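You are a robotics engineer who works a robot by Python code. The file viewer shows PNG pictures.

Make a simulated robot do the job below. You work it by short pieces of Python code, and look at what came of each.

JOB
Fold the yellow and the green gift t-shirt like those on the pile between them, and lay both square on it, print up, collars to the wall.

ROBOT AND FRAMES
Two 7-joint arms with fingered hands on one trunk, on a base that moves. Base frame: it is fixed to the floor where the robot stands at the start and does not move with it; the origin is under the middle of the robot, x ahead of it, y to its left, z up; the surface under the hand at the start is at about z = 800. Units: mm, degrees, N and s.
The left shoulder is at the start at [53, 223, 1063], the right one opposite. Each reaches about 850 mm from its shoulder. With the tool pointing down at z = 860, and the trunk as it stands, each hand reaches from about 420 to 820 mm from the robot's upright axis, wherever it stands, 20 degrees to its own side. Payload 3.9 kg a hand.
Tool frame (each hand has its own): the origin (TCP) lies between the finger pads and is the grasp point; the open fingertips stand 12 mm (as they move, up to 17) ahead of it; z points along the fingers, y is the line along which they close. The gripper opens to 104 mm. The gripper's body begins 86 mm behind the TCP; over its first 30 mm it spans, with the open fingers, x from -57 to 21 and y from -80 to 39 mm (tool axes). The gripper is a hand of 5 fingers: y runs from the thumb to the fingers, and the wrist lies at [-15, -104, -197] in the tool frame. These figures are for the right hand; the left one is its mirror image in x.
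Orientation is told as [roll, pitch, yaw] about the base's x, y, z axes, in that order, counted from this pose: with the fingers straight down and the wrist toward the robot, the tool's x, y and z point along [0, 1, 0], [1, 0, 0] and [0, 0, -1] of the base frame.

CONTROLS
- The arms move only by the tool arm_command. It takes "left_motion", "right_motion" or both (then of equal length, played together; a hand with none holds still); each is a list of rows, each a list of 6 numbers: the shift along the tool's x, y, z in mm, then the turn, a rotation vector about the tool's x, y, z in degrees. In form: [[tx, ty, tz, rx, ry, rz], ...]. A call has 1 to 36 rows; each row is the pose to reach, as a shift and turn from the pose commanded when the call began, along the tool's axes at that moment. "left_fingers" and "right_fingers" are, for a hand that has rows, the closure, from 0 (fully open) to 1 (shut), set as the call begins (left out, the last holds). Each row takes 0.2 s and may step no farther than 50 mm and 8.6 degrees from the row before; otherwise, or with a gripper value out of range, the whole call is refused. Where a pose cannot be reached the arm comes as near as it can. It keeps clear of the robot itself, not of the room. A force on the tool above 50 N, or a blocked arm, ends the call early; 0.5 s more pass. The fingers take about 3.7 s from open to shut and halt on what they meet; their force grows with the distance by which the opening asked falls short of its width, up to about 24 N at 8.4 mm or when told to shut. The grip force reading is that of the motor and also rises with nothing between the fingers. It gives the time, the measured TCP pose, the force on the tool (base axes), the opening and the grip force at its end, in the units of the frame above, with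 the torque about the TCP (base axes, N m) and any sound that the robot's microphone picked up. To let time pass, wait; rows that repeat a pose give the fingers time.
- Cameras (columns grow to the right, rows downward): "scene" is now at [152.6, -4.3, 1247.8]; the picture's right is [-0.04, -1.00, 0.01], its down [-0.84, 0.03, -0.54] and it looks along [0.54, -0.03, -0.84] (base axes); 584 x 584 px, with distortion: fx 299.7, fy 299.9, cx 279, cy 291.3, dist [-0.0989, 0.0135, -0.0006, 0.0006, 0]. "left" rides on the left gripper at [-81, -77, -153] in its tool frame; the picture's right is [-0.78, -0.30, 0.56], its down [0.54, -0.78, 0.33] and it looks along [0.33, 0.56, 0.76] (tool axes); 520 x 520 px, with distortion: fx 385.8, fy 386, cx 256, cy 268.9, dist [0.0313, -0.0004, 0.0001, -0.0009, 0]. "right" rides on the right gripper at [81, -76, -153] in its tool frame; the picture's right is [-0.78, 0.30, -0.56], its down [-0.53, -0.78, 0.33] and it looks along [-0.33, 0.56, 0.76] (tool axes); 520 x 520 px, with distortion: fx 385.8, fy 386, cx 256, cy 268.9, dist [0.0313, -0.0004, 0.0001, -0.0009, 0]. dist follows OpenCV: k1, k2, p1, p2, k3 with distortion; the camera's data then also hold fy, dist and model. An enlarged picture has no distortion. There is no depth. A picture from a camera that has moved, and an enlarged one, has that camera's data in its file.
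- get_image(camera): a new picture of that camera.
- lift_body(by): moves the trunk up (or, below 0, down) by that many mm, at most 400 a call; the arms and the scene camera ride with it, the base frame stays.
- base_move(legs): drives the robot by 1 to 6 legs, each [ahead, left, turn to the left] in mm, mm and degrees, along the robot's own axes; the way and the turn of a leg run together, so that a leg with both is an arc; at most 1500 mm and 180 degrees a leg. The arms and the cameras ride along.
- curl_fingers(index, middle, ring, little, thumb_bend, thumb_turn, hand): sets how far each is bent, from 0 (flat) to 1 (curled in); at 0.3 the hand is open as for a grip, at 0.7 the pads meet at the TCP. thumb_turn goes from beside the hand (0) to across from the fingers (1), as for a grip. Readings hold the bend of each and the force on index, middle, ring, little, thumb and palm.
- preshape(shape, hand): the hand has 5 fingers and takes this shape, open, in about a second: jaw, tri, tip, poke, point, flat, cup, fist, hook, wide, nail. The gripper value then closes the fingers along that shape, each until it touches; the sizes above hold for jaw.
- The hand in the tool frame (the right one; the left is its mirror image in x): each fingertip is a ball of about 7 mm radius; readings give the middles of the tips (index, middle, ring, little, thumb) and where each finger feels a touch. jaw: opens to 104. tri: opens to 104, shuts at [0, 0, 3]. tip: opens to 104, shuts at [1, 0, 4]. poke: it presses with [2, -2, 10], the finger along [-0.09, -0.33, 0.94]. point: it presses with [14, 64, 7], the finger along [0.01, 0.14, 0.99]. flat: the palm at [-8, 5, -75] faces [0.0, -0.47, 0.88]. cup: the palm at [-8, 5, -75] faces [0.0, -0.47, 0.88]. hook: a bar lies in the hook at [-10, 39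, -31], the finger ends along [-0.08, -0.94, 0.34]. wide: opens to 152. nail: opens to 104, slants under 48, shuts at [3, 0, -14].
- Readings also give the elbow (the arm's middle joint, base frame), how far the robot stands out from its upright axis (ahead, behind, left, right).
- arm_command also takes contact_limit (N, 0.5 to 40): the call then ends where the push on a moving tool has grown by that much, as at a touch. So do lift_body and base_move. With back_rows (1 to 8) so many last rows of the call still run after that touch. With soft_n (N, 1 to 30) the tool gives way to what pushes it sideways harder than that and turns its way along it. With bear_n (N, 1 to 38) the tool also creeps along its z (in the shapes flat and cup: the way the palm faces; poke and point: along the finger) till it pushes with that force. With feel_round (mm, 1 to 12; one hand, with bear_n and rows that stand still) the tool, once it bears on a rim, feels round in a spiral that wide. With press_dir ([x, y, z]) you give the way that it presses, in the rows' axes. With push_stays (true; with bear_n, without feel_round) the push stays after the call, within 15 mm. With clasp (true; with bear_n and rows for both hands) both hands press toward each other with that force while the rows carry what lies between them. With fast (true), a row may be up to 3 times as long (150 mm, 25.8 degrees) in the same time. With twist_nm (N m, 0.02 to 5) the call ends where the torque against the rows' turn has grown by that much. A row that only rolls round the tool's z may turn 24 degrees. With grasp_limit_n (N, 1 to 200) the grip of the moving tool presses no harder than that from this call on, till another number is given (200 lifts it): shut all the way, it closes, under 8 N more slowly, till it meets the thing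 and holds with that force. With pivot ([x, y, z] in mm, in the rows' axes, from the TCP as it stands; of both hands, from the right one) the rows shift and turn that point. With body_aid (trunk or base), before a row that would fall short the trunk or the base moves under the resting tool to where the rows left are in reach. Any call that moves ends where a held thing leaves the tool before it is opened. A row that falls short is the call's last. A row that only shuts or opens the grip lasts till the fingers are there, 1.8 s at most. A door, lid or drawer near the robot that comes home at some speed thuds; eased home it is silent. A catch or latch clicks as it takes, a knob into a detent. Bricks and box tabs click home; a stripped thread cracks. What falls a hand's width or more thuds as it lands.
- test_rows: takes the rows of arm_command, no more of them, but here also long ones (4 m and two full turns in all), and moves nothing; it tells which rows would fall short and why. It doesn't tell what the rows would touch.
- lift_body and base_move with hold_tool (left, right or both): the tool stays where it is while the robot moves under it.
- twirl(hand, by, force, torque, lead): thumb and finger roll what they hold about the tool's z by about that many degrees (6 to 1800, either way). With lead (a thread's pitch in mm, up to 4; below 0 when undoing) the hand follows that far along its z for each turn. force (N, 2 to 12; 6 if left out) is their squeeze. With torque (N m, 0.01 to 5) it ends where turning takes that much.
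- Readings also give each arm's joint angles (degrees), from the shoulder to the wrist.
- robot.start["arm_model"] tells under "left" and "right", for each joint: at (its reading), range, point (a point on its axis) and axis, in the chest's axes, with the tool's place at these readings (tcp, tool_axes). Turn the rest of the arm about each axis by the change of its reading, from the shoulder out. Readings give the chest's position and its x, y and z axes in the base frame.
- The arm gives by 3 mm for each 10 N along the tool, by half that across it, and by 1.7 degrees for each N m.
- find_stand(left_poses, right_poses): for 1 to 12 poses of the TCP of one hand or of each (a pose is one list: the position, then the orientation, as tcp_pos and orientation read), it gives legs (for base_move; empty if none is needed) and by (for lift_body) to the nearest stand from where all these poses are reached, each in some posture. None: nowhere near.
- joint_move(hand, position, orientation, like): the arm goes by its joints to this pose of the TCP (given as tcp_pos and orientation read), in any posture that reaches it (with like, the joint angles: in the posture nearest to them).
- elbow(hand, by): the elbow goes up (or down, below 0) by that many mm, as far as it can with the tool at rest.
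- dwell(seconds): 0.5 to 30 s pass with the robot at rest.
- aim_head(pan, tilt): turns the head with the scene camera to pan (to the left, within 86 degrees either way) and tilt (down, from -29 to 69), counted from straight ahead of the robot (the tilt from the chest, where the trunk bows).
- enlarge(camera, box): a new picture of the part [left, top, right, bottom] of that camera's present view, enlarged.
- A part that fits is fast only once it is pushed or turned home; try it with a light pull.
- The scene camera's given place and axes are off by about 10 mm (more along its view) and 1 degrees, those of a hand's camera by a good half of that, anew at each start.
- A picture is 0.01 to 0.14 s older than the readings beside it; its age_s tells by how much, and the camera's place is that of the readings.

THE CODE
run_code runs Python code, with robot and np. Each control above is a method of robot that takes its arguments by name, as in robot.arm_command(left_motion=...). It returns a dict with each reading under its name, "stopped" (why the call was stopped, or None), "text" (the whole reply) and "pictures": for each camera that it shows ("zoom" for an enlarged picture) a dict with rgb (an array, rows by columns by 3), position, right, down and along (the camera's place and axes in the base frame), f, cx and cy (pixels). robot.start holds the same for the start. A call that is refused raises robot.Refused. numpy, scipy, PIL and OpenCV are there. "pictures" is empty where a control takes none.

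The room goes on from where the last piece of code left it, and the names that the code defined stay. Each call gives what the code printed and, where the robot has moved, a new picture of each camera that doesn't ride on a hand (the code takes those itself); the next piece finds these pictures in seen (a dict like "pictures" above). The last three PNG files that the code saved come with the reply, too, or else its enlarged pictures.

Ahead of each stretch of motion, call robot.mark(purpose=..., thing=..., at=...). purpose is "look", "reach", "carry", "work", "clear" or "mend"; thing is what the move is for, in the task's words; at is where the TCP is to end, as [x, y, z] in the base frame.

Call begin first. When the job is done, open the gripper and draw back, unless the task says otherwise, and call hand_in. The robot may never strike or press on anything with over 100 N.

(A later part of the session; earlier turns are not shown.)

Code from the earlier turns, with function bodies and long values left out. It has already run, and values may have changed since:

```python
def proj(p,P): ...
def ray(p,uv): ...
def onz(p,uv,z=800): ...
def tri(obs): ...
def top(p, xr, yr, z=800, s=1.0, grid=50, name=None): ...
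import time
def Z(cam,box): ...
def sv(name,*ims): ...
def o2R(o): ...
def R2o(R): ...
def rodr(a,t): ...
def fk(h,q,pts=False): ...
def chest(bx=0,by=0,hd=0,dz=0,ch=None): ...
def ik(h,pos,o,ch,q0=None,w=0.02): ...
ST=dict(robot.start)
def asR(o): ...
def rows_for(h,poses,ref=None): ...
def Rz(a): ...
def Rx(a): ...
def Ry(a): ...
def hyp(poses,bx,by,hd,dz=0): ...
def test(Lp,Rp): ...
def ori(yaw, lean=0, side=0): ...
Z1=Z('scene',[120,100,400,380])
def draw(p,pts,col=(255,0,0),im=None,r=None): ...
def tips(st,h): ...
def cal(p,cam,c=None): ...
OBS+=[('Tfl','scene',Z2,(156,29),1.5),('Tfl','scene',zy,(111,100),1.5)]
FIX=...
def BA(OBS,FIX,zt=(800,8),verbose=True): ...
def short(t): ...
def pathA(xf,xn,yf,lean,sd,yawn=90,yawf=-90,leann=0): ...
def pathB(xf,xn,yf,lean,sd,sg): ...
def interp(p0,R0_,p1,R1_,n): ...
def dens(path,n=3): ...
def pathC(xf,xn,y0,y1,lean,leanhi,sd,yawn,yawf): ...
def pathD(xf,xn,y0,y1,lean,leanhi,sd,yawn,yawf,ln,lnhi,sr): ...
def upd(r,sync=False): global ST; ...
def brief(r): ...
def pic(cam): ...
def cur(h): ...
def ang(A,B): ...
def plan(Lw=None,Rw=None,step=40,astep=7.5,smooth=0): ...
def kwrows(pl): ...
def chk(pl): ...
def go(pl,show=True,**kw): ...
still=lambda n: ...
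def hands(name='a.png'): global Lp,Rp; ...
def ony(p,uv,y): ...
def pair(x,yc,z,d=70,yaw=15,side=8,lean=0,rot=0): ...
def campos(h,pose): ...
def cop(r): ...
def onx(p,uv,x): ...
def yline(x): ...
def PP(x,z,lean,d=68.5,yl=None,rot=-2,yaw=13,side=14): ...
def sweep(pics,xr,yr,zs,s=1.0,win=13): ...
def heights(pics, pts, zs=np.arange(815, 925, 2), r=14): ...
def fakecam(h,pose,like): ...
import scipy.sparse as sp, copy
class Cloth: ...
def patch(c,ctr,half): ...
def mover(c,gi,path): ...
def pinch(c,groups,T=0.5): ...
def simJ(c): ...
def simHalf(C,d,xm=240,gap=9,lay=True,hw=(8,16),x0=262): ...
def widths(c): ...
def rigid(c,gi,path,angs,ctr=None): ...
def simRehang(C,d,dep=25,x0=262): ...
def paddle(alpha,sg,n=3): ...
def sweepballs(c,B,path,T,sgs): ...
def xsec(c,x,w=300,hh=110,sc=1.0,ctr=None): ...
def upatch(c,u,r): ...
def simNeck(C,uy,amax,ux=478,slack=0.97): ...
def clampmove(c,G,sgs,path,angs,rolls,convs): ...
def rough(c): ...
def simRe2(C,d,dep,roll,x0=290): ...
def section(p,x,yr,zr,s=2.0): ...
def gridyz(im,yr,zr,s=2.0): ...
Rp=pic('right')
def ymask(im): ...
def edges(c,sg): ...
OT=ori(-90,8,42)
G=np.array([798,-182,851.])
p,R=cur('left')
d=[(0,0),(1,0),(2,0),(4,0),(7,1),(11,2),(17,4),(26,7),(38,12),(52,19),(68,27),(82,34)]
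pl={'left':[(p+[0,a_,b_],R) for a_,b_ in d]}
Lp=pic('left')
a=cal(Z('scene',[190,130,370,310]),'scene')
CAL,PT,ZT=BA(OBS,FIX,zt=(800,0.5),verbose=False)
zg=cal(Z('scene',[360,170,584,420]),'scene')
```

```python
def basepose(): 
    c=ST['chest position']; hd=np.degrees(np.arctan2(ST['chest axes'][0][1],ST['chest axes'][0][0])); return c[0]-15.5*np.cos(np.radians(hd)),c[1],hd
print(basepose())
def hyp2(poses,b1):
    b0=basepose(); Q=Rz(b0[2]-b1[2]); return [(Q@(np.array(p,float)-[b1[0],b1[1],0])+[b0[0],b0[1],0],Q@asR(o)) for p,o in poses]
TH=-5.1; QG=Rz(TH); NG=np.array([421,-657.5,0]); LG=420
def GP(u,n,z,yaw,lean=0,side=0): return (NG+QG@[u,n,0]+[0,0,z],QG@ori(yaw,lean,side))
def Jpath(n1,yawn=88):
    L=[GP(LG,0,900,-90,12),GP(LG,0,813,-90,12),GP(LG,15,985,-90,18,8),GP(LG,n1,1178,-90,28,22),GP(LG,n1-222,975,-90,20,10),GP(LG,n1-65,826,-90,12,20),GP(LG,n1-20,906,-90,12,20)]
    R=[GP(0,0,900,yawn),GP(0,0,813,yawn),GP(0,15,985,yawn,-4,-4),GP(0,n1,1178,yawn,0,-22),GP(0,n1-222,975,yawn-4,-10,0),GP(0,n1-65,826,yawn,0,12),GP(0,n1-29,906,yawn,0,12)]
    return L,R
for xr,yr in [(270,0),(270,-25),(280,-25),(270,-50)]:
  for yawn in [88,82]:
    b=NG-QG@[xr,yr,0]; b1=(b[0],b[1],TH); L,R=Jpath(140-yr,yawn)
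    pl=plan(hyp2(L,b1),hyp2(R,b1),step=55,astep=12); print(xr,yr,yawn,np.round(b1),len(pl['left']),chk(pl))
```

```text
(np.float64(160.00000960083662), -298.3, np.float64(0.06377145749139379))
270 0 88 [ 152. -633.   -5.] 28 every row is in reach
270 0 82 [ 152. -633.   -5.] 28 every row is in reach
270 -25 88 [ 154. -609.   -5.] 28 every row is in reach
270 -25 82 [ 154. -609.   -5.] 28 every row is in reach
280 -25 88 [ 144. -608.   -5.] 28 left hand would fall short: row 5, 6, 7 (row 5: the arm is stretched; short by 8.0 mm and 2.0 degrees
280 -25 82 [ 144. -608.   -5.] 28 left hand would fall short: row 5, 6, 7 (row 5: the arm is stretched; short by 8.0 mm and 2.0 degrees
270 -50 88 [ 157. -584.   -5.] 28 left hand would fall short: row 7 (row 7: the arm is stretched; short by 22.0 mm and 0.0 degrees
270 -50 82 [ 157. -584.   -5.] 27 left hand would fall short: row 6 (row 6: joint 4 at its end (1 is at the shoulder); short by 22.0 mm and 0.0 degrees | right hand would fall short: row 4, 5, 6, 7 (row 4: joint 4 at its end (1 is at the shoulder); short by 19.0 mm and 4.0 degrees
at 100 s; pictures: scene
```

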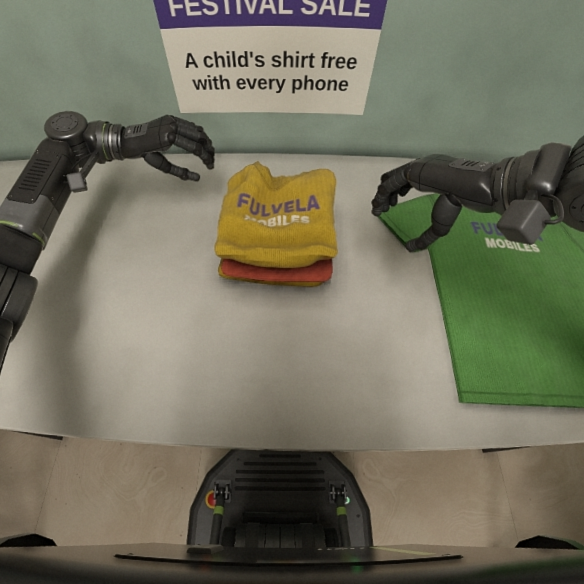

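```python
b=NG-QG@[266,-3,0]; b1=(b[0],b[1],TH); print(b1)
robot.mark(purpose='reach',thing='green t-shirt, left fold line at shoulder and hem',at=[839,-695,835])
Lw=[([815,-160,945],ori(-90,10,28))]+hyp2([GP(LG-8,40,965,-88,14,8)],b1)
Rw=[([540,-410,940],ori(58,3,-6))]+hyp2([GP(15,-15,915,82)],b1)
pl=plan(Lw,Rw,step=36,smooth=1); c=chk(pl); print(len(pl['left']),c)
if c.startswith('every'):
    r=go(pl,left_fingers=0.43,right_fingers=0.43)
    b0=basepose(); dv=Rz(-(b0[2]+TH)/2)@[b1[0]-b0[0],b1[1]-b0[1],0]; print(dv)
    r=upd(robot.base_move(legs=[[float(dv[0]),float(dv[1]),float(TH-b0[2])]]),True); brief(r); print(basepose())
    hands(); sv('b.png',top(Lp,(700,960),(-860,-560),z=803,s=1.8),top(Rp,(320,580),(-800,-500),z=803,s=1.8))
```

```text
(np.float64(156.31975949133465), np.float64(-630.8659938372942), -5.1)
7 every row is in reach
t 102.2 stopped None
  left [838.3, -260.8, 965.0] [13.9, -8.2, -87.9] F [0.0, 0.0, 0.4] w 60.8 g 0.0 ff [0.0, 0.0, 0.1, 0.0, 0.0, 0.1]
     q [96.4, 14.8, -63.1, 47.0, 102.1, -72.6, -63.2] el [534.0, -8.0, 1061.0]
  right [440.6, -316.5, 915.4] [-0.1, 0.1, 82.4] F [-0.2, 0.0, 0.0] w 58.5 g 0.2 ff [0.1, 0.0, 0.0, 0.0, 0.0, 0.0]
     q [80.5, 34.8, -58.9, 140.5, -96.4, 79.5, -161.0] el [481.0, -694.0, 988.0]
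  base [157.7, -301.8, -0.0] chest [175.5, -298.1, 1069.4] ["left joints allow a turn about the tool's z of: [20.0, -170.0]", "right joints allow a turn about the tool's z of: [10.0, 0.0]"]
[  10.94347546 -332.60636079    0.        ]
t 104.8 stopped None
  left [834.7, -651.0, 964.9] [13.9, -8.2, -93.1] F [0.3, -0.4, 0.2] w 61.2 g 0.1 ff [0.1, 0.0, 0.1, 0.0, 0.0, 0.0]
     q [96.4, 14.8, -63.1, 47.1, 102.1, -72.6, -63.2] el [554.0, -371.0, 1061.0]
  right [433.7, -670.8, 915.3] [-0.1, 0.0, 77.1] F [-0.2, -0.3, 0.1] w 58.5 g 0.1 ff [0.0, 0.0, 0.1, 0.1, 0.0, 0.0]
     q [80.4, 34.9, -58.9, 140.5, -96.4, 79.5, -161.0] el [440.0, -1050.0, 987.0]
  base [157.9, -627.0, -5.1] chest [171.4, -628.4, 1069.4] []
(np.float64(155.96183049519752), -628.4, np.float64(-5.119382956802191))
at 105 s; pictures: scene, a.png, b.png
```

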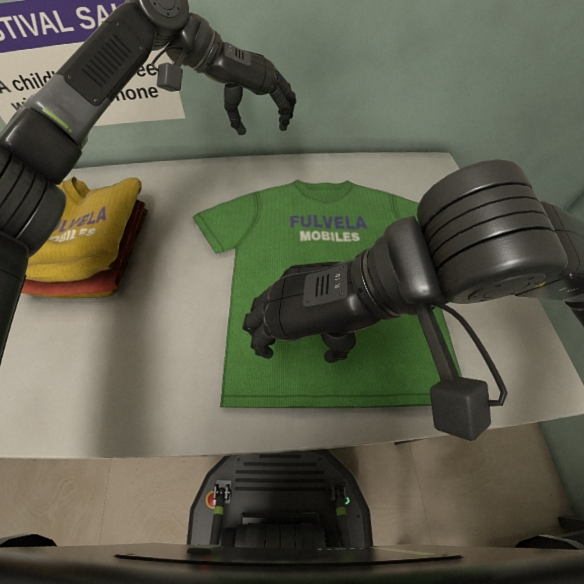

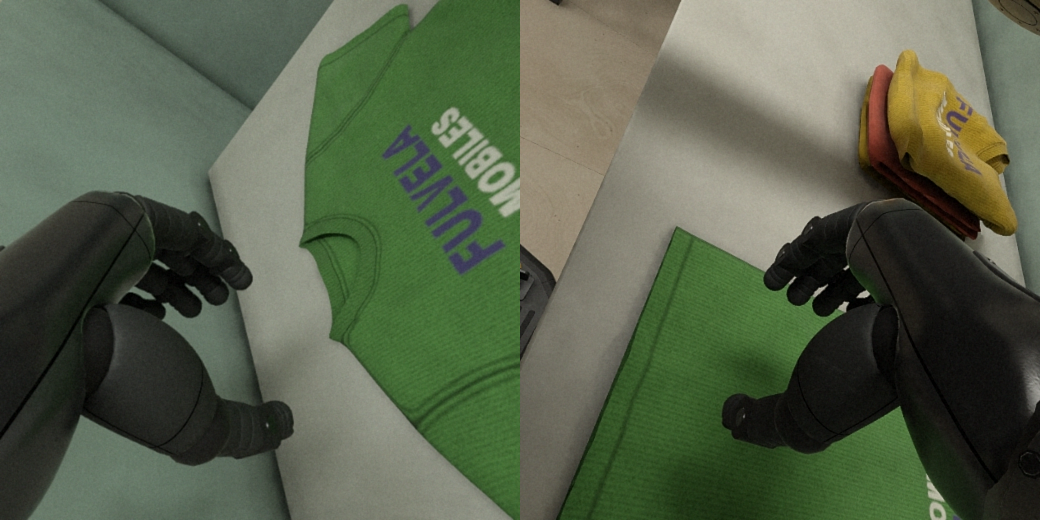

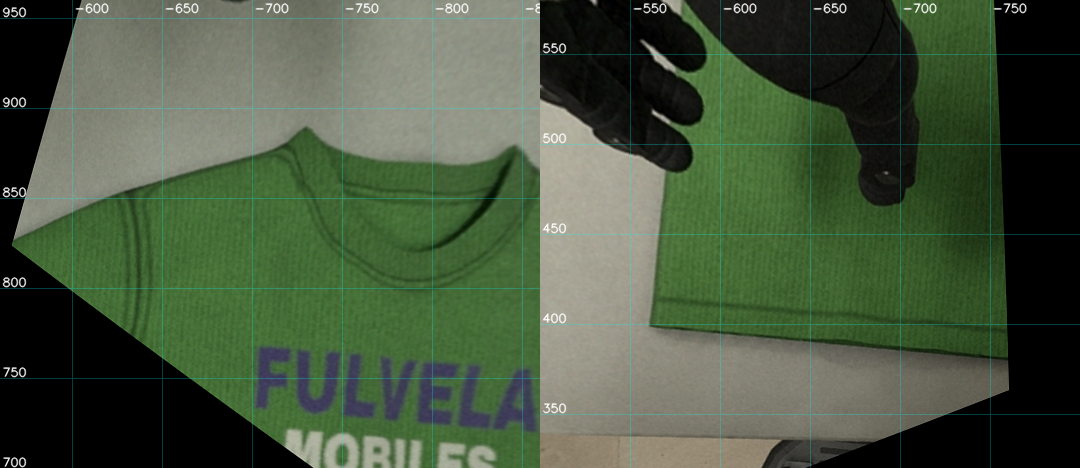

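```python
pl=plan([GP(LG,3,850,-90,12,1),GP(LG,1,817,-90,12)],[GP(2,-1,848,87),GP(0,0,817,88)],step=[30,12],smooth=1); c=chk(pl); print(c)
r=go(pl,show=False)
r=upd(robot.arm_command(left_motion=still(7),right_motion=still(7),bear_n=7),True); brief(r); print(cop(r))
print(tips(r,'left').round(1),tips(r,'right').round(1)); hands()
```

```text
every row is in reach
t 109.0 stopped None
  left [840.7, -694.4, 814.3] [11.9, -0.5, -95.3] F [-0.7, 1.0, 7.1] w 58.5 g 0.0 ff [0.0, 0.1, 0.0, 0.1, 0.1, 0.1]
     q [88.3, -0.3, -65.1, 25.4, 95.5, -67.8, -77.1] el [549.0, -458.0, 1014.0]
  right [420.6, -657.0, 813.1] [-0.3, -0.3, 82.8] F [0.2, -1.0, 7.0] w 58.1 g 0.0 ff [0.1, 0.0, 0.1, 0.1, 0.0, 0.0]
     q [66.1, 36.2, -71.0, 139.9, -114.0, 71.5, -171.7] el [407.0, -1052.0, 922.0]
  base [157.9, -627.1, -5.1] chest [169.9, -628.2, 1069.5] ["left joints allow a turn about the tool's z of: [0.0, -150.0]", "right joints allow a turn about the tool's z of: [10.0, 0.0]"]
{'left': array([-12.67605634, -21.12676056]), 'right': array([14.28571429, 22.85714286])}
[[ 832.7 -729.6  810.7]
 [ 848.9 -732.2  812.6]
 [ 864.1 -733.2  820. ]
 [ 876.6 -736.2  835.2]
 [ 844.7 -657.1  810.7]] [[ 419.2 -621.4  809.3]
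 [ 436.  -622.4  809.1]
 [ 452.4 -623.7  812.8]
 [ 467.7 -624.2  825.7]
 [ 416.5 -694.4  809.9]]
at 109 s; pictures: scene, a.png
```

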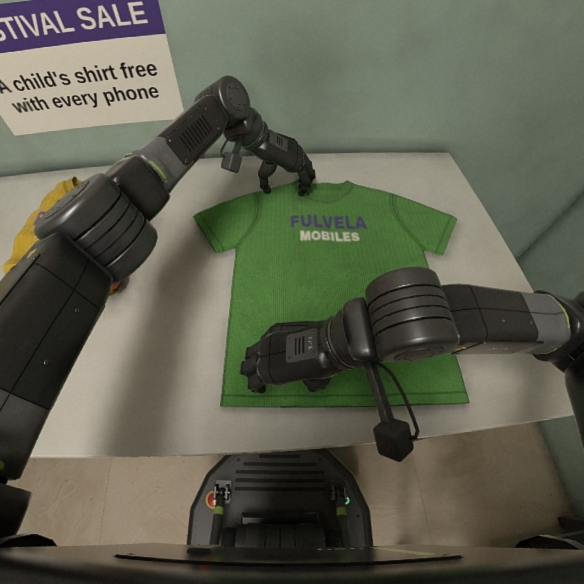

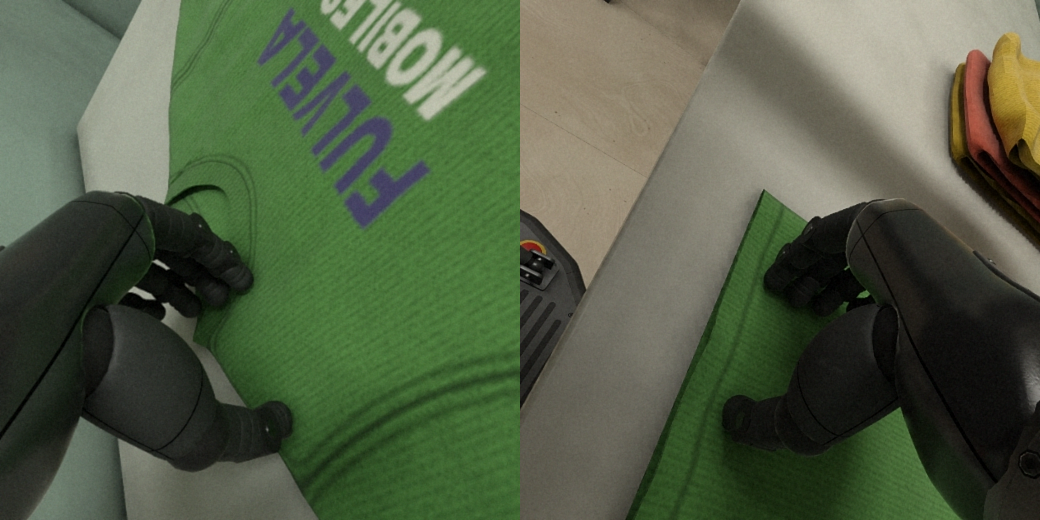

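```python
robot.mark(purpose='work',thing='green t-shirt, pinch up the left fold line',at=[841,-694,814])
rw=[[0,0,0,-0.6,0,0]]*12
r=upd(robot.arm_command(left_motion=rw,right_motion=rw,bear_n=7,left_fingers=1,right_fingers=1),True); brief(r)
hands(); top(pic('scene'),(330,930),(-1100,-470),z=803,s=1.1,name='b.png')
```

```text
t 111.9 stopped None
  left [840.3, -695.0, 814.0] [11.9, -0.7, -95.3] F [-1.5, -1.1, 5.1] w 0.0 g 23.7 ff [0.0, 0.1, 0.1, 0.0, 0.1, 0.0]
     q [88.2, -0.1, -64.9, 26.0, 95.4, -67.8, -76.9] el [549.0, -456.0, 1013.0]
  right [420.9, -657.7, 813.5] [-0.1, -0.6, 82.9] F [-0.8, -0.7, 5.9] w 0.0 g 24.4 ff [0.0, 0.0, 0.1, 0.0, 0.0, 0.1]
     q [66.0, 36.6, -70.8, 139.9, -113.6, 71.1, -172.2] el [406.0, -1054.0, 922.0]
  base [157.9, -627.1, -5.1] chest [170.1, -628.6, 1069.4] ["left joints allow a turn about the tool's z of: [0.0, -150.0]", "right joints allow a turn about the tool's z of: [10.0, 0.0]"]
at 112 s; pictures: scene, a.png, b.png
```

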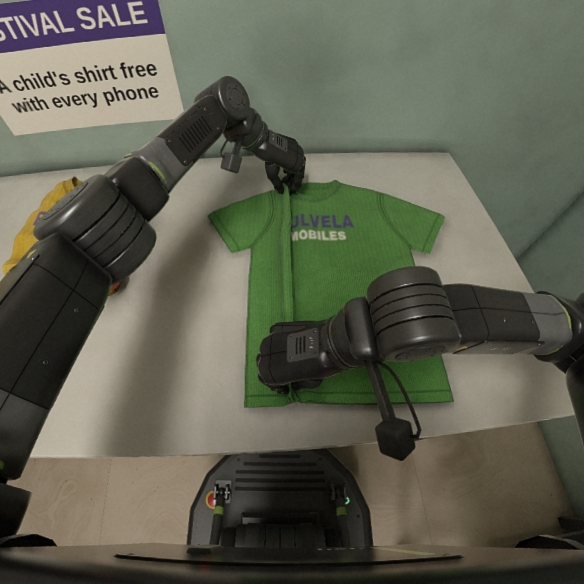

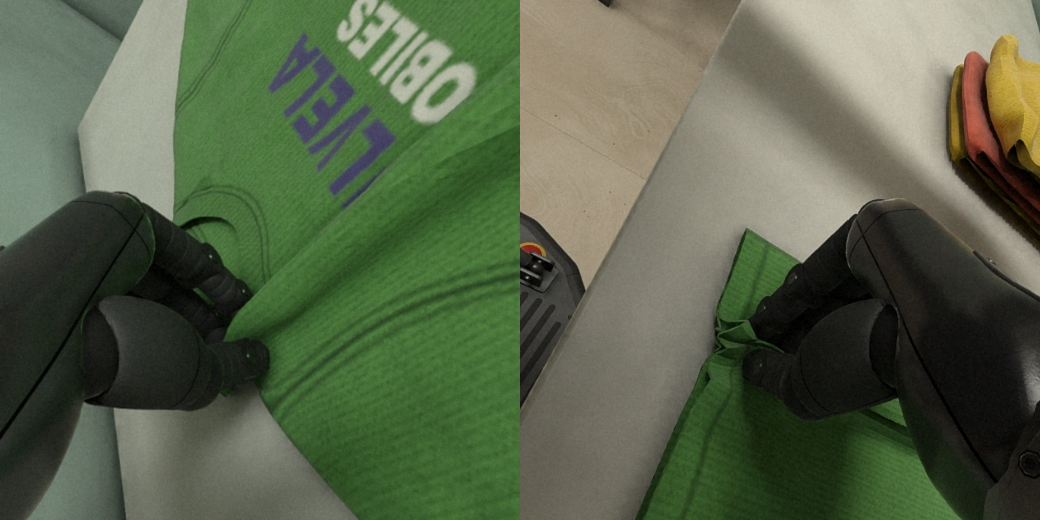

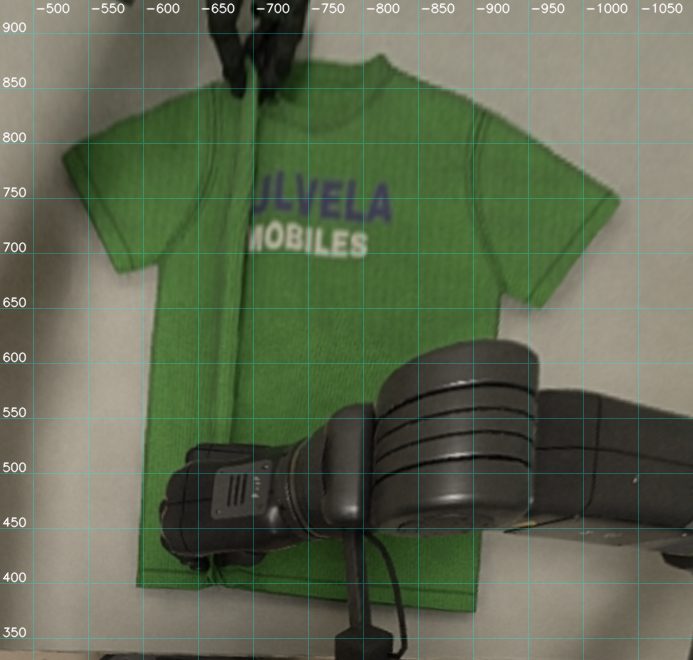

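```python
N1=142
Lw=[GP(LG+1,0,832,-90,12),GP(LG+1,18,985,-90,18,8),GP(LG+1,N1,1176,-90,28,22)]
Rw=[GP(-1,0,832,88),GP(-1,18,985,87,-4,-4),GP(-1,N1,1176,88,0,-22)]
L2,R2=Jpath(N1)
print(chk(plan(Lw+L2[4:],Rw+R2[4:],step=40,astep=10)))
robot.mark(purpose='work',thing='green t-shirt, lift by the fold line so the left side hangs behind',at=list(Lw[-1][0].round()))
pl=plan(Lw,Rw,step=[9,20,21],smooth=2); c=chk(pl); print(len(pl['left']),c)
if c.startswith('every'):
    r=go(pl); hands(); a=cal(Z('scene',[160,140,270,250]),'scene'); sv('b.png',a['rgb'])
```

```text
every row is in reach
22 every row is in reach
t 117.6 stopped None
  left [851.7, -552.0, 1172.9] [28.1, -21.8, -94.9] F [-0.3, -0.3, -0.1] w 0.0 g 24.4 ff [0.1, 0.0, 0.0, 0.0, 0.0, 0.0]
     q [109.5, 22.0, -48.0, 40.2, 105.5, -79.8, -70.4] el [538.0, -328.0, 1134.0]
  right [433.3, -514.5, 1173.7] [0.9, -22.0, 82.8] F [0.6, -0.4, -0.3] w 0.0 g 23.7 ff [0.0, 0.1, 0.0, 0.1, 0.1, 0.0]
     q [110.0, 9.4, -47.8, 111.9, -83.8, 70.3, -154.8] el [501.0, -920.0, 1140.0]
  base [157.9, -627.1, -5.1] chest [172.0, -626.9, 1068.5] ["left joints allow a turn about the tool's z of: [10.0, -180.0]", "right joints allow a turn about the tool's z of: [60.0, -10.0]"]
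at 119 s; pictures: scene, a.png, b.png
```

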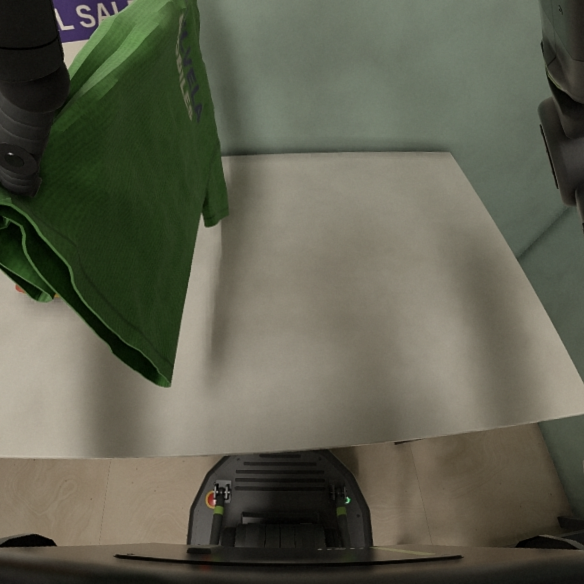

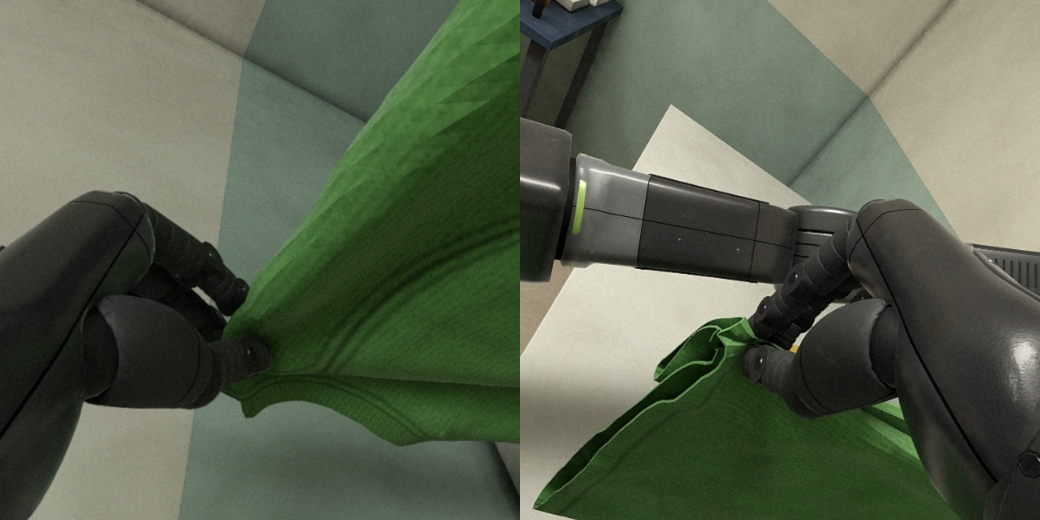

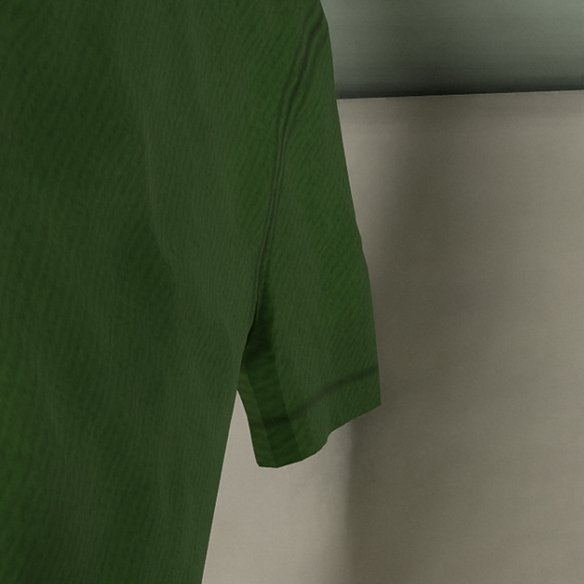

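```python
Lw=[GP(LG+1,N1-14,1164,-90,28,22),GP(LG+1,N1-228,972,-90,20,10)]
Rw=[GP(-1,N1-14,1164,88,0,-21),GP(-1,N1-228,972,84,-10,0)]
robot.mark(purpose='work',thing='green t-shirt, lay the right side and sleeve print down',at=list(Lw[-1][0].round()))
pl=plan(Lw,Rw,step=[10,17],smooth=1); c=chk(pl); print(len(pl['left']),c)
def topG(p,ur,nr,z=802,s=1.0,name=None):
    q=dict(p); q['position']=QG.T@(p['position']-NG)
    for k in ['right','down','along']: q[k]=QG.T@p[k]
    return top(q,ur,nr,z,s,name=name)
if c.startswith('every'):
    r=go(pl); hands(); S=pic('scene')
    sv('b.png',topG(S,(-80,520),(-200,200),803,1.2),topG(Rp,(-80,220),(-200,100),803,1.6))
```

```text
19 every row is in reach
t 124.2 stopped None
  left [832.6, -782.0, 972.6] [20.1, -9.9, -95.4] F [-1.1, -0.4, -0.1] w 0.0 g 24.2 ff [0.1, 0.0, 0.0, 0.0, 0.1, 0.0]
     q [98.5, -2.0, -63.3, 35.5, 97.4, -63.4, -64.3] el [551.0, -467.0, 1073.0]
  right [412.4, -744.7, 972.4] [9.9, 1.0, 79.1] F [1.0, -0.3, 0.0] w 0.0 g 24.3 ff [0.1, 0.0, 0.0, 0.1, 0.0, 0.1]
     q [81.3, 47.7, -44.4, 136.7, -68.3, 83.8, -171.0] el [391.0, -1105.0, 1009.0]
  base [157.9, -627.1, -5.1] chest [171.2, -629.1, 1069.5] ["left joints allow a turn about the tool's z of: [10.0, -140.0]", "right joints allow a turn about the tool's z of: [20.0, 0.0]"]
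at 125 s; pictures: scene, a.png, b.png
```

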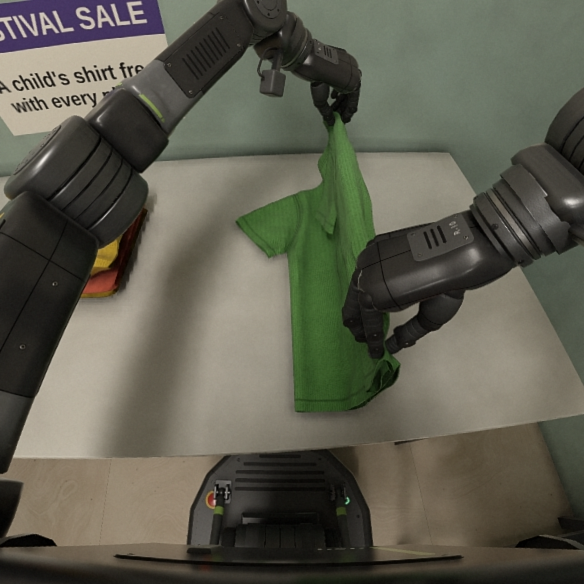

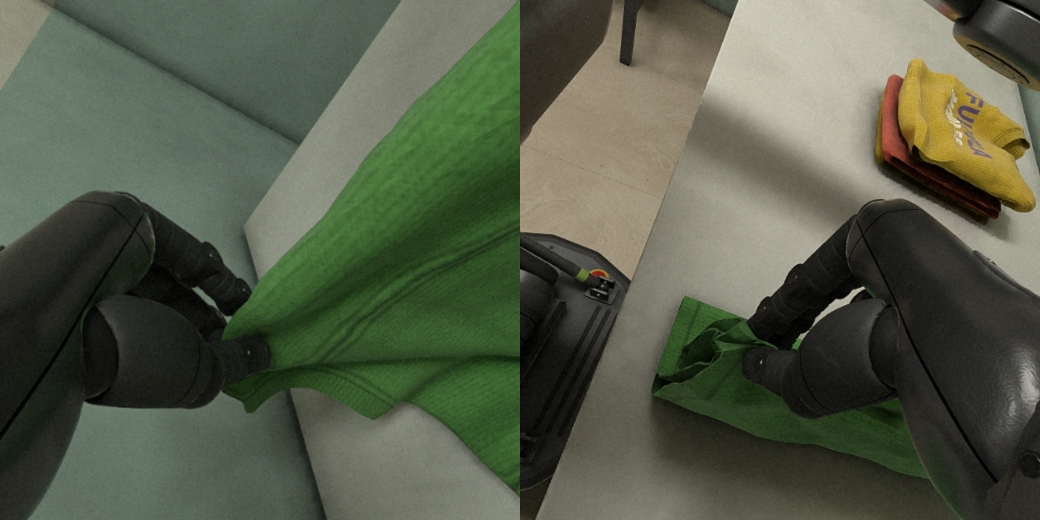

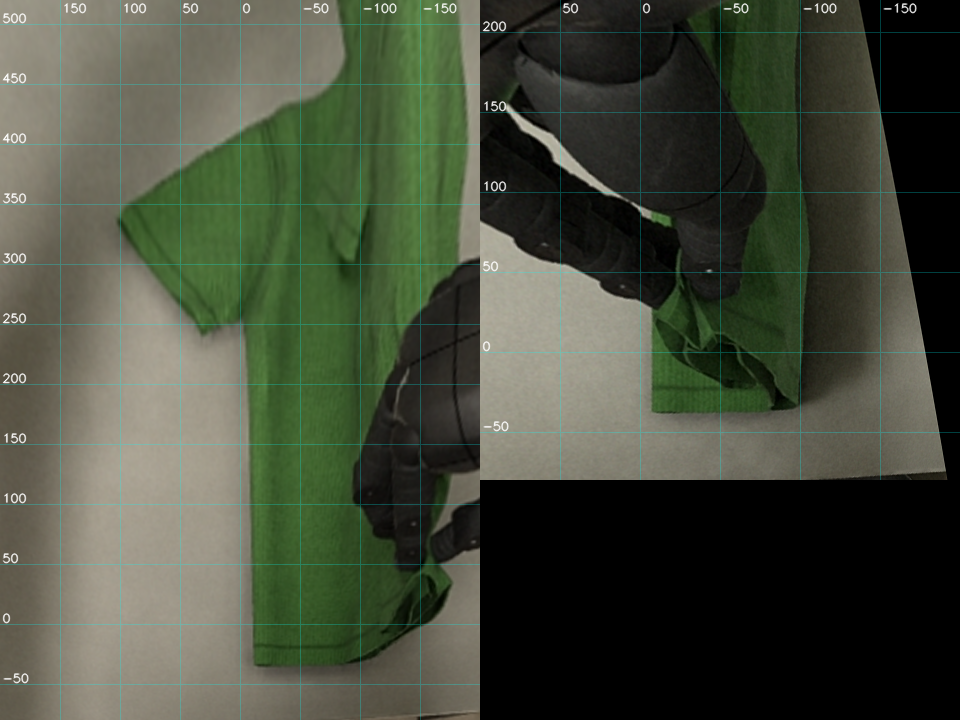

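```python
n0=N1-228
Lw=[GP(LG+1,n0+23,966,-90,19,10),GP(LG+1,n0+108,893,-89,15,15),GP(LG,81,826,-88.5,12,20)]
Rw=[GP(-1,n0+22,966,85,-9,0),GP(-1,n0+103,893,88,-4,5),GP(0,69,826,90,0,12)]
robot.mark(purpose='work',thing='green t-shirt, fold the body over both sides',at=list(Lw[-1][0].round()))
pl=plan(Lw,Rw,step=[12,16,13],smooth=1); c=chk(pl); print(len(pl['left']),c)
if c.startswith('every'):
    r=go(pl); hands(); S=pic('scene'); sv('b.png',topG(S,(-80,520),(-200,200),808,1.2))
```

```text
18 every row is in reach
t 129.4 stopped None
  left [846.2, -614.5, 825.2] [11.6, -20.4, -93.6] F [-0.4, -0.2, 0.2] w 0.0 g 24.1 ff [0.1, 0.0, 0.0, 0.0, 0.0, 0.0]
     q [79.3, 16.1, -52.7, 37.8, 108.2, -69.0, -85.2] el [539.0, -361.0, 970.0]
  right [427.6, -588.0, 825.2] [0.1, 11.7, 84.8] F [0.1, -0.3, 0.1] w 0.0 g 23.7 ff [0.0, 0.0, 0.1, 0.0, 0.0, 0.1]
     q [78.2, 13.6, -78.0, 126.7, -110.4, 83.1, -161.4] el [486.0, -938.0, 956.0]
  base [157.9, -627.1, -5.1] chest [171.4, -627.1, 1069.8] ["left joints allow a turn about the tool's z of: [10.0, -40.0]", "right joints allow a turn about the tool's z of: [120.0, -10.0]"]
at 131 s; pictures: scene, a.png, b.png
```

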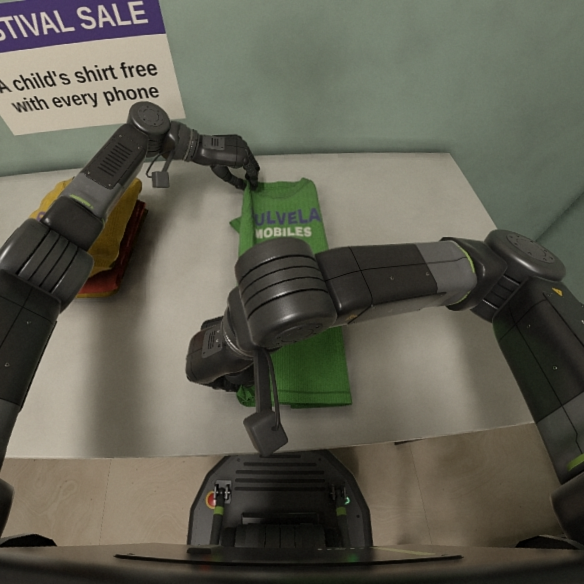

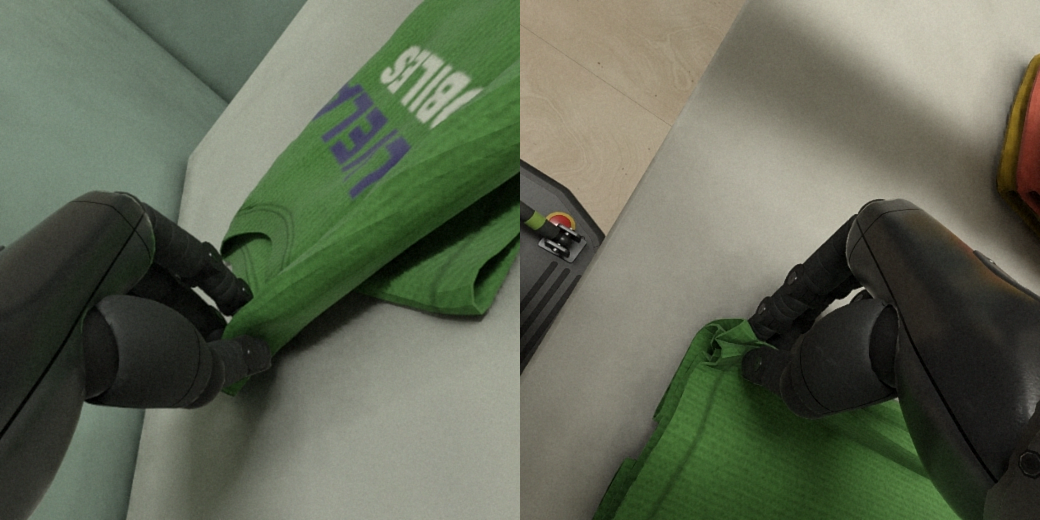

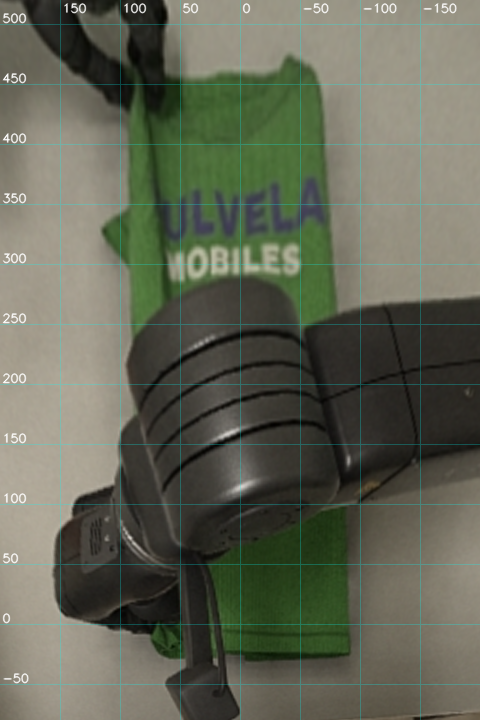

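```python
robot.mark(purpose='clear',thing='green t-shirt',at=[850,-570,905])
pL,RL=cur('left'); pR,RR=cur('right'); nn=QG@[0,1,0]
d=[(1,0),(3,0),(6,0),(9,0),(12,1),(15,2),(19,4),(23,8),(28,15),(34,28),(40,45)]
pl={'left':[(pL+nn*a_+[0,0,b_],RL) for a_,b_ in d],'right':[(pR+nn*a_*0.8+[0,0,b_],RR) for a_,b_ in d]}
A1=GP(395,135,905,-84,11,20); B1=GP(10,80,905,86,0,8); A2=GP(255,150,925,-42,4,14); B2=GP(170,-125,920,38,0,-10)
pl['left']+=interp(*pl['left'][-1],*A1,2)+interp(*A1,*A2,8); pl['right']+=interp(*pl['right'][-1],*B1,2)+interp(*B1,*B2,8)
c=chk(pl); print(c)
if c.startswith('every'):
    r=go(pl,left_fingers=0.5,right_fingers=0.5); hands(); S=pic('scene'); zz=cal(Z('scene',[170,170,420,420]),'scene'); sv('b.png',topG(zz,(-80,520),(-160,180),810,1.5),zz['rgb'])
```

```text
every row is in reach
t 138.0 stopped None
  left [688.5, -531.7, 926.0] [-8.1, -12.5, -45.6] F [-0.4, 0.2, 0.2] w 51.7 g 0.1 ff [0.0, 0.0, 0.1, 0.0, 0.0, 0.0]
     q [81.2, 56.1, -62.2, 111.2, 82.6, -55.6, 14.1] el [442.0, -165.0, 1013.0]
  right [577.9, -796.8, 921.3] [7.6, -6.0, 32.6] F [-0.2, -0.1, 0.1] w 51.7 g 0.1 ff [0.1, 0.1, 0.0, 0.0, 0.1, 0.0]
     q [71.3, 56.4, -48.7, 128.4, -105.2, 71.8, -149.8] el [343.0, -1133.0, 986.0]
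  base [157.9, -627.1, -5.1] chest [170.8, -627.6, 1068.6] ["left joints allow a turn about the tool's z of: [170.0, -160.0]", "right joints allow a turn about the tool's z of: [340.0, -10.0]"]
at 138 s; pictures: scene, a.png, b.png
```

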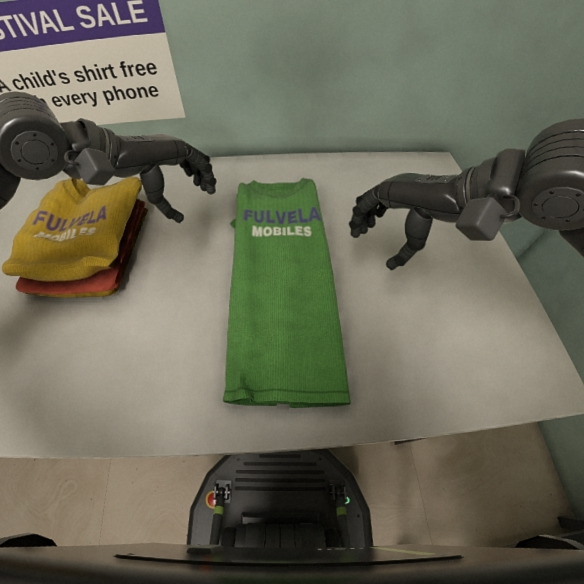

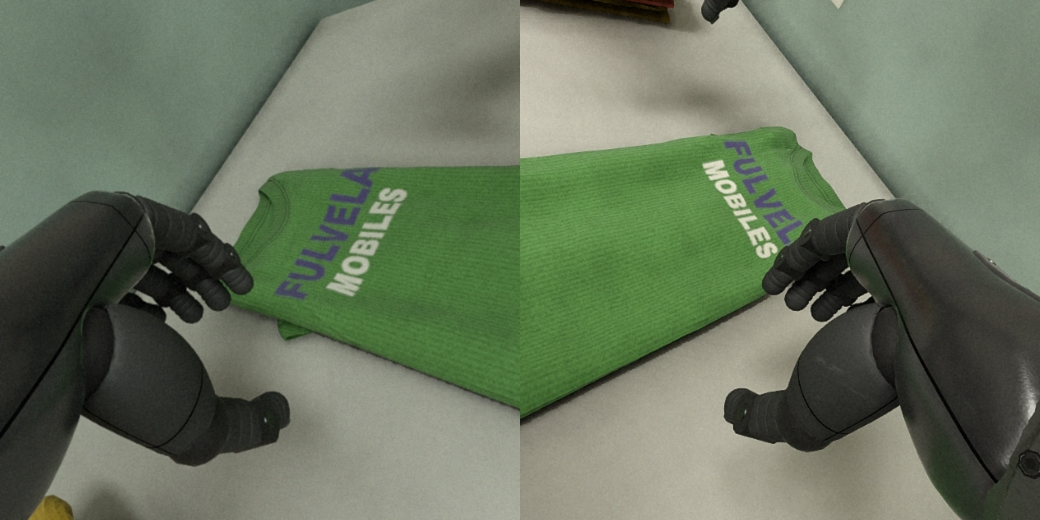

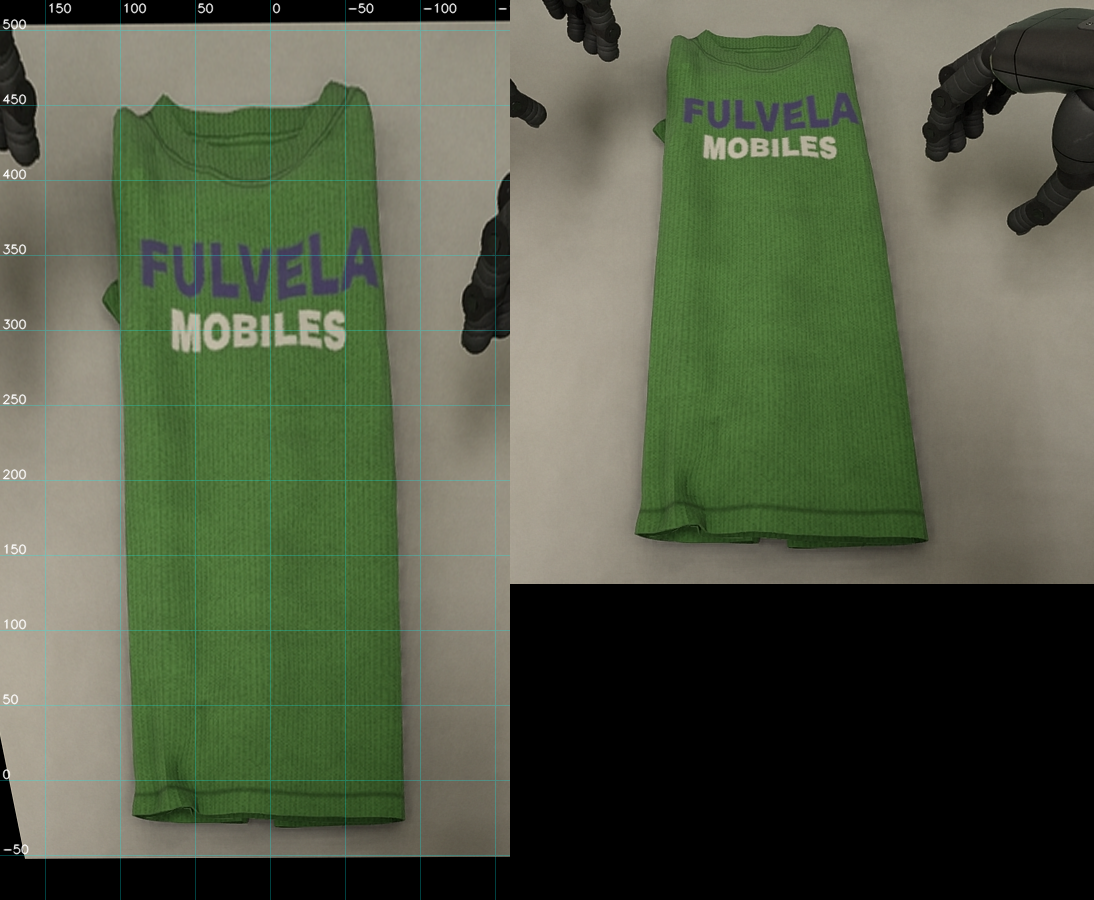

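```python
def simJ2(c,f1=91,dfin=70):
    G=[]
    for x in (30,445):
        G+=[(patch(c,(x+4,f1-34),(14,6)),[0,27,0]),(patch(c,(x,f1+34),(9,6)),[0,-27,0])]
    c.X[:,2]+=4*np.exp(-((c.U[:,1]-f1)/14)**2)
    gi=pinch(c,G)
    c.run(1.6,mover(c,gi,[[0,0,0],[0,0,362]])); c.run(0.5,mover(c,gi,[[0,0,0],[0,-1,0]]))
    c.run(1.8,mover(c,gi,[[0,0,0],[0,-14,-10],[0,-228,-208]]))
    ys=c.X[(c.U[:,1]<-175)&(c.U[:,0]<200),1].mean(); dy=ys+dfin-c.X[gi,1].mean()
    c.run(1.5,mover(c,gi,[[0,0,0],[0,22,-6],[0,dy*0.63,-76],[0,dy,-142]])); c.run(0.6)
def simHalf2(C,d,op=34,path=((0,250),(-5,218),(-55,207),(-262,20)),top_=868,xm=240):
    c=copy.deepcopy(C); k=np.abs(c.X[:,0]-xm)<20; yc=(c.X[k,1].max()+c.X[k,1].min())/2; G=[]
    c.X[:,2]+=5*np.exp(-((c.X[:,0]-xm)/16)**2)
    for sg in [1,-1]:
        G+=[(patch(c,(xm-op,yc+sg*d),(6,8)),[op-13,0,0]),(patch(c,(xm+op,yc+sg*(d+6)),(6,16)),[-(op-13),0,0])]
    gi=pinch(c,G,0.7); z00=c.X[gi,2].mean(); c.run(1.8,mover(c,gi,[[0,0,0],[0,0,top_+250-z00]])); c.run(2.0,mover(c,gi,[[0,0,0],[0.1,0,0]]))
    ims=[c.show('left',w=300)]; g=c.X[gi].mean(0); xe=g[0]+path[-1][0]; c.box=(np.array([xe-26,yc-98,700]),np.array([xe+212,yc+98,top_]))
    c.run(3.0,mover(c,gi,[[a_,0,b_-250] for a_,b_ in path])); c.run(0.8); c.yc=yc
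    return c,np.vstack(ims+[c.show('top'),c.show('bot'),xsec(c,c.X[:,0].min()+185,ctr=(yc,top_+10))])
CG=Cloth(ell=14,mu=0.7); CG.run(0.2); simJ2(CG); print(np.ptp(CG.X,axis=0), [int(np.ptp(CG.X[np.abs(CG.X[:,0]-x)<15,1])) for x in (20,240,350,440)])
ims=[]
for d in [38,44,50,56,62]:
    c,im=simHalf2(CG,d,path=((0,250),(-5,212),(-55,200),(-262,18))); ims.append(im); print(d,widths(c),rough(c))
sv('a.png',*ims)
```

```text
[506.84168154 199.73123258  23.06560774] [196, 175, 189, 177]
38 ([176, 177, 185, 188, 212, 218, 190], 'len', 260, 'zmax', 907) ('ztop mean 892 p95 903', 'w95 181')
44 ([179, 188, 201, 213, 230, 235, 195], 'len', 263, 'zmax', 908) ('ztop mean 889 p95 901', 'w95 196')
50 ([177, 186, 194, 204, 220, 229, 209], 'len', 263, 'zmax', 910) ('ztop mean 889 p95 903', 'w95 195')
56 ([177, 188, 194, 223, 241, 242, 212], 'len', 261, 'zmax', 906) ('ztop mean 889 p95 902', 'w95 204')
62 ([179, 197, 208, 229, 239, 244, 218], 'len', 262, 'zmax', 907) ('ztop mean 887 p95 900', 'w95 211')
at 138 s; pictures: a.png
```

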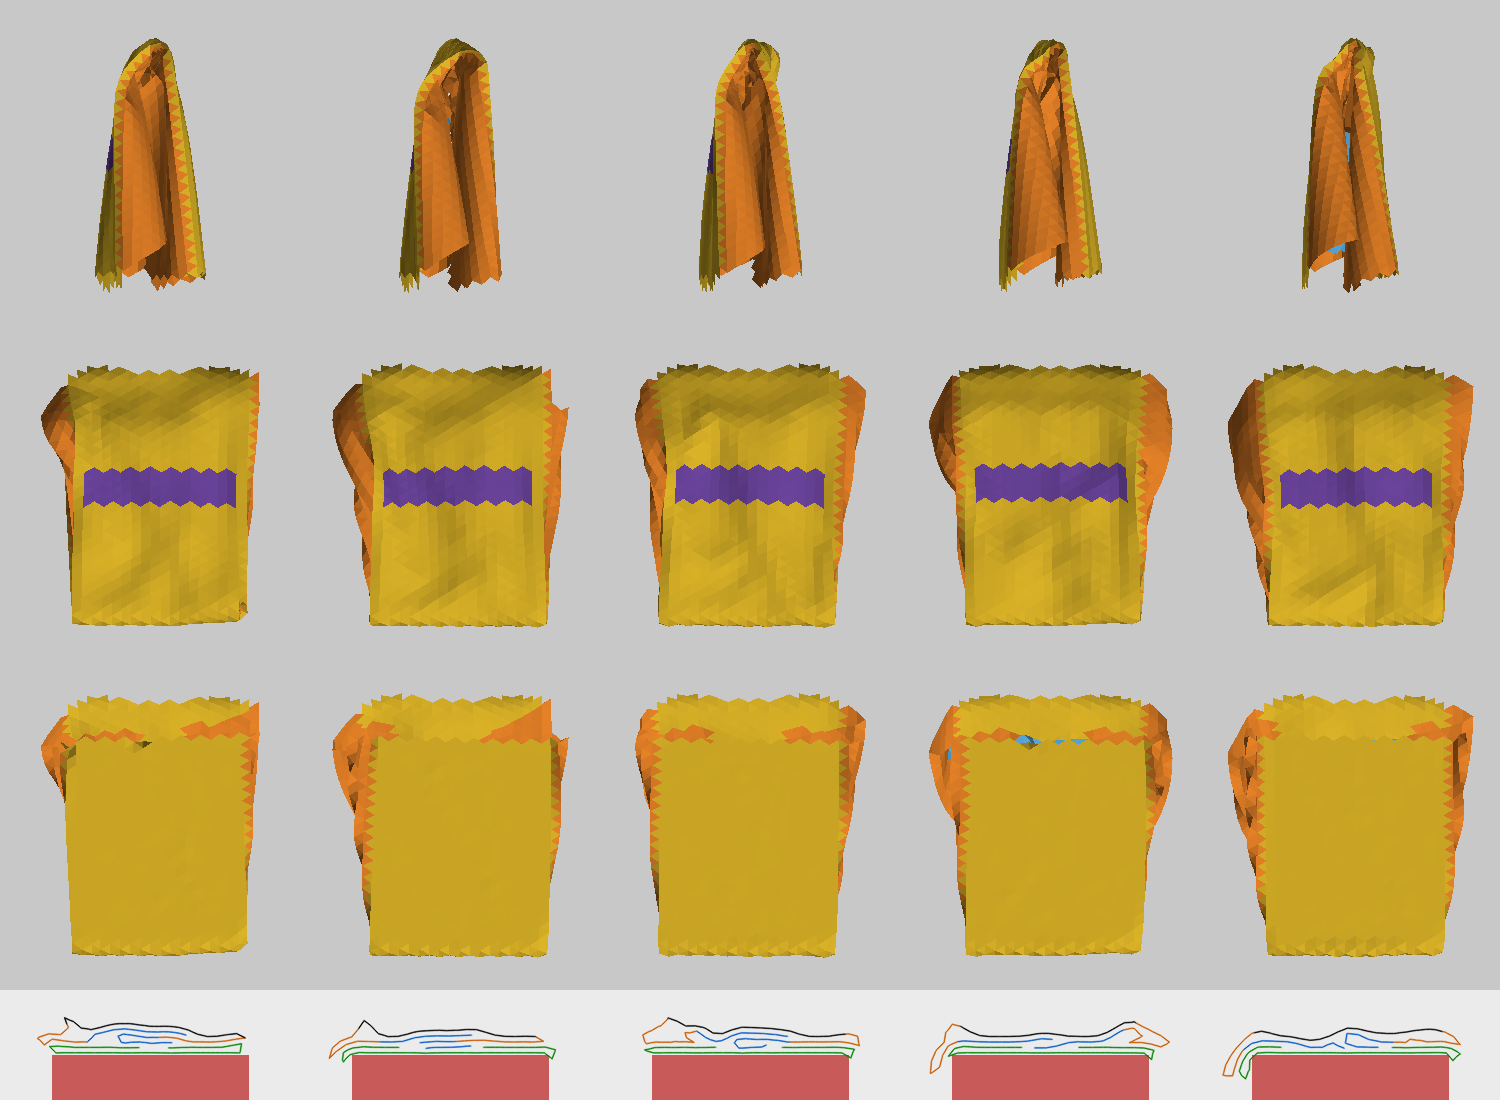

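```python
def simHalf3(C,d,roll=0,op=37,path=((0,250),(-5,212),(-55,200),(-262,18)),top_=868,xm=240,hold=1.5):
    c=copy.deepcopy(C); k=np.abs(c.X[:,0]-xm)<20; yc=(c.X[k,1].max()+c.X[k,1].min())/2; G=[]
    c.X[:,2]+=5*np.exp(-((c.X[:,0]-xm)/16)**2)
    for sg in [1,-1]:
        G+=[(patch(c,(xm-op,yc+sg*d),(6,8)),[op-13,0,0]),(patch(c,(xm+op,yc+sg*(d+6)),(6,16)),[-(op-13),0,0])]
    gi=pinch(c,G,0.7); GG=[np.r_[G[0][0],G[1][0]],np.r_[G[2][0],G[3][0]]]; z00=c.X[gi,2].mean(); H_=top_+250-z00
    c.run(1.8,clampmove(c,GG,[1,-1],[[0,0,0],[0,0,120],[0,0,H_]],[0,0,0],[0,roll,roll],[0,0,0])); c.run(hold,mover(c,gi,[[0,0,0],[0.1,0,0]]))
    ims=[c.show('back')]; g=c.X[gi].mean(0); xe=g[0]+path[-1][0]; c.box=(np.array([xe-26,yc-98,700]),np.array([xe+212,yc+98,top_]))
    n=len(path); c.run(2.8,clampmove(c,GG,[1,-1],[[a_,0,b_-250] for a_,b_ in path],[0]*n,[0]*(n-1)+[-roll],[0]*n)); c.run(0.6); c.yc=yc
    hem=(c.UC[:,0]<200)&(np.abs(c.UC[:,1])<75); P=c.X[c.T[hem]]; N=np.cross(P[:,1]-P[:,0],P[:,2]-P[:,0]); N/=np.linalg.norm(N,axis=1)[:,None]
    c.hemflat=float(np.mean(np.abs(N[:,2])>0.9))
    return c,np.vstack(ims+[c.show('top'),c.show('bot')])
CG2=Cloth(ell=16,mu=0.7); CG2.run(0.2); simJ2(CG2,91,66)
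CG3=Cloth(h=11.0,ell=14.5,mu=0.6); CG3.run(0.2); simJ2(CG3,92,62)
for C in (CG2,CG3): print([int(np.ptp(C.X[np.abs(C.X[:,0]-x)<15,1])) for x in (20,240,350,440)])
t0=time.time(); OUT={}
for d,roll in [(32,0),(38,0),(38,12),(44,0),(44,15)]:
    res=[]
    for i,C in enumerate((CG,CG2,CG3)):
        c,im=simHalf3(C,d,roll); OUT[d,roll,i]=im; res.append((max(widths(c)[0]),round(c.hemflat,2),int(np.percentile(c.X[:,2],98)-868)))
    print(d,roll,res,round(time.time()-t0))
sv('a.png',*[OUT[d,roll,1] for d,roll in [(32,0),(38,0),(38,12),(44,0),(44,15)]])
```

```text
[186, 173, 194, 178]
[184, 168, 180, 160]
32 0 [(184, 0.79, 33), (202, 0.97, 31), (208, 0.98, 26)] 31
38 0 [(223, 0.9, 28), (202, 0.97, 30), (212, 1.0, 27)] 60
38 12 [(204, 0.8, 29), (196, 0.91, 32), (212, 1.0, 31)] 89
44 0 [(220, 0.93, 33), (222, 1.0, 27), (217, 0.99, 27)] 118
44 15 [(215, 0.95, 30), (221, 0.99, 28), (213, 0.99, 28)] 148
at 138 s; pictures: a.png
```

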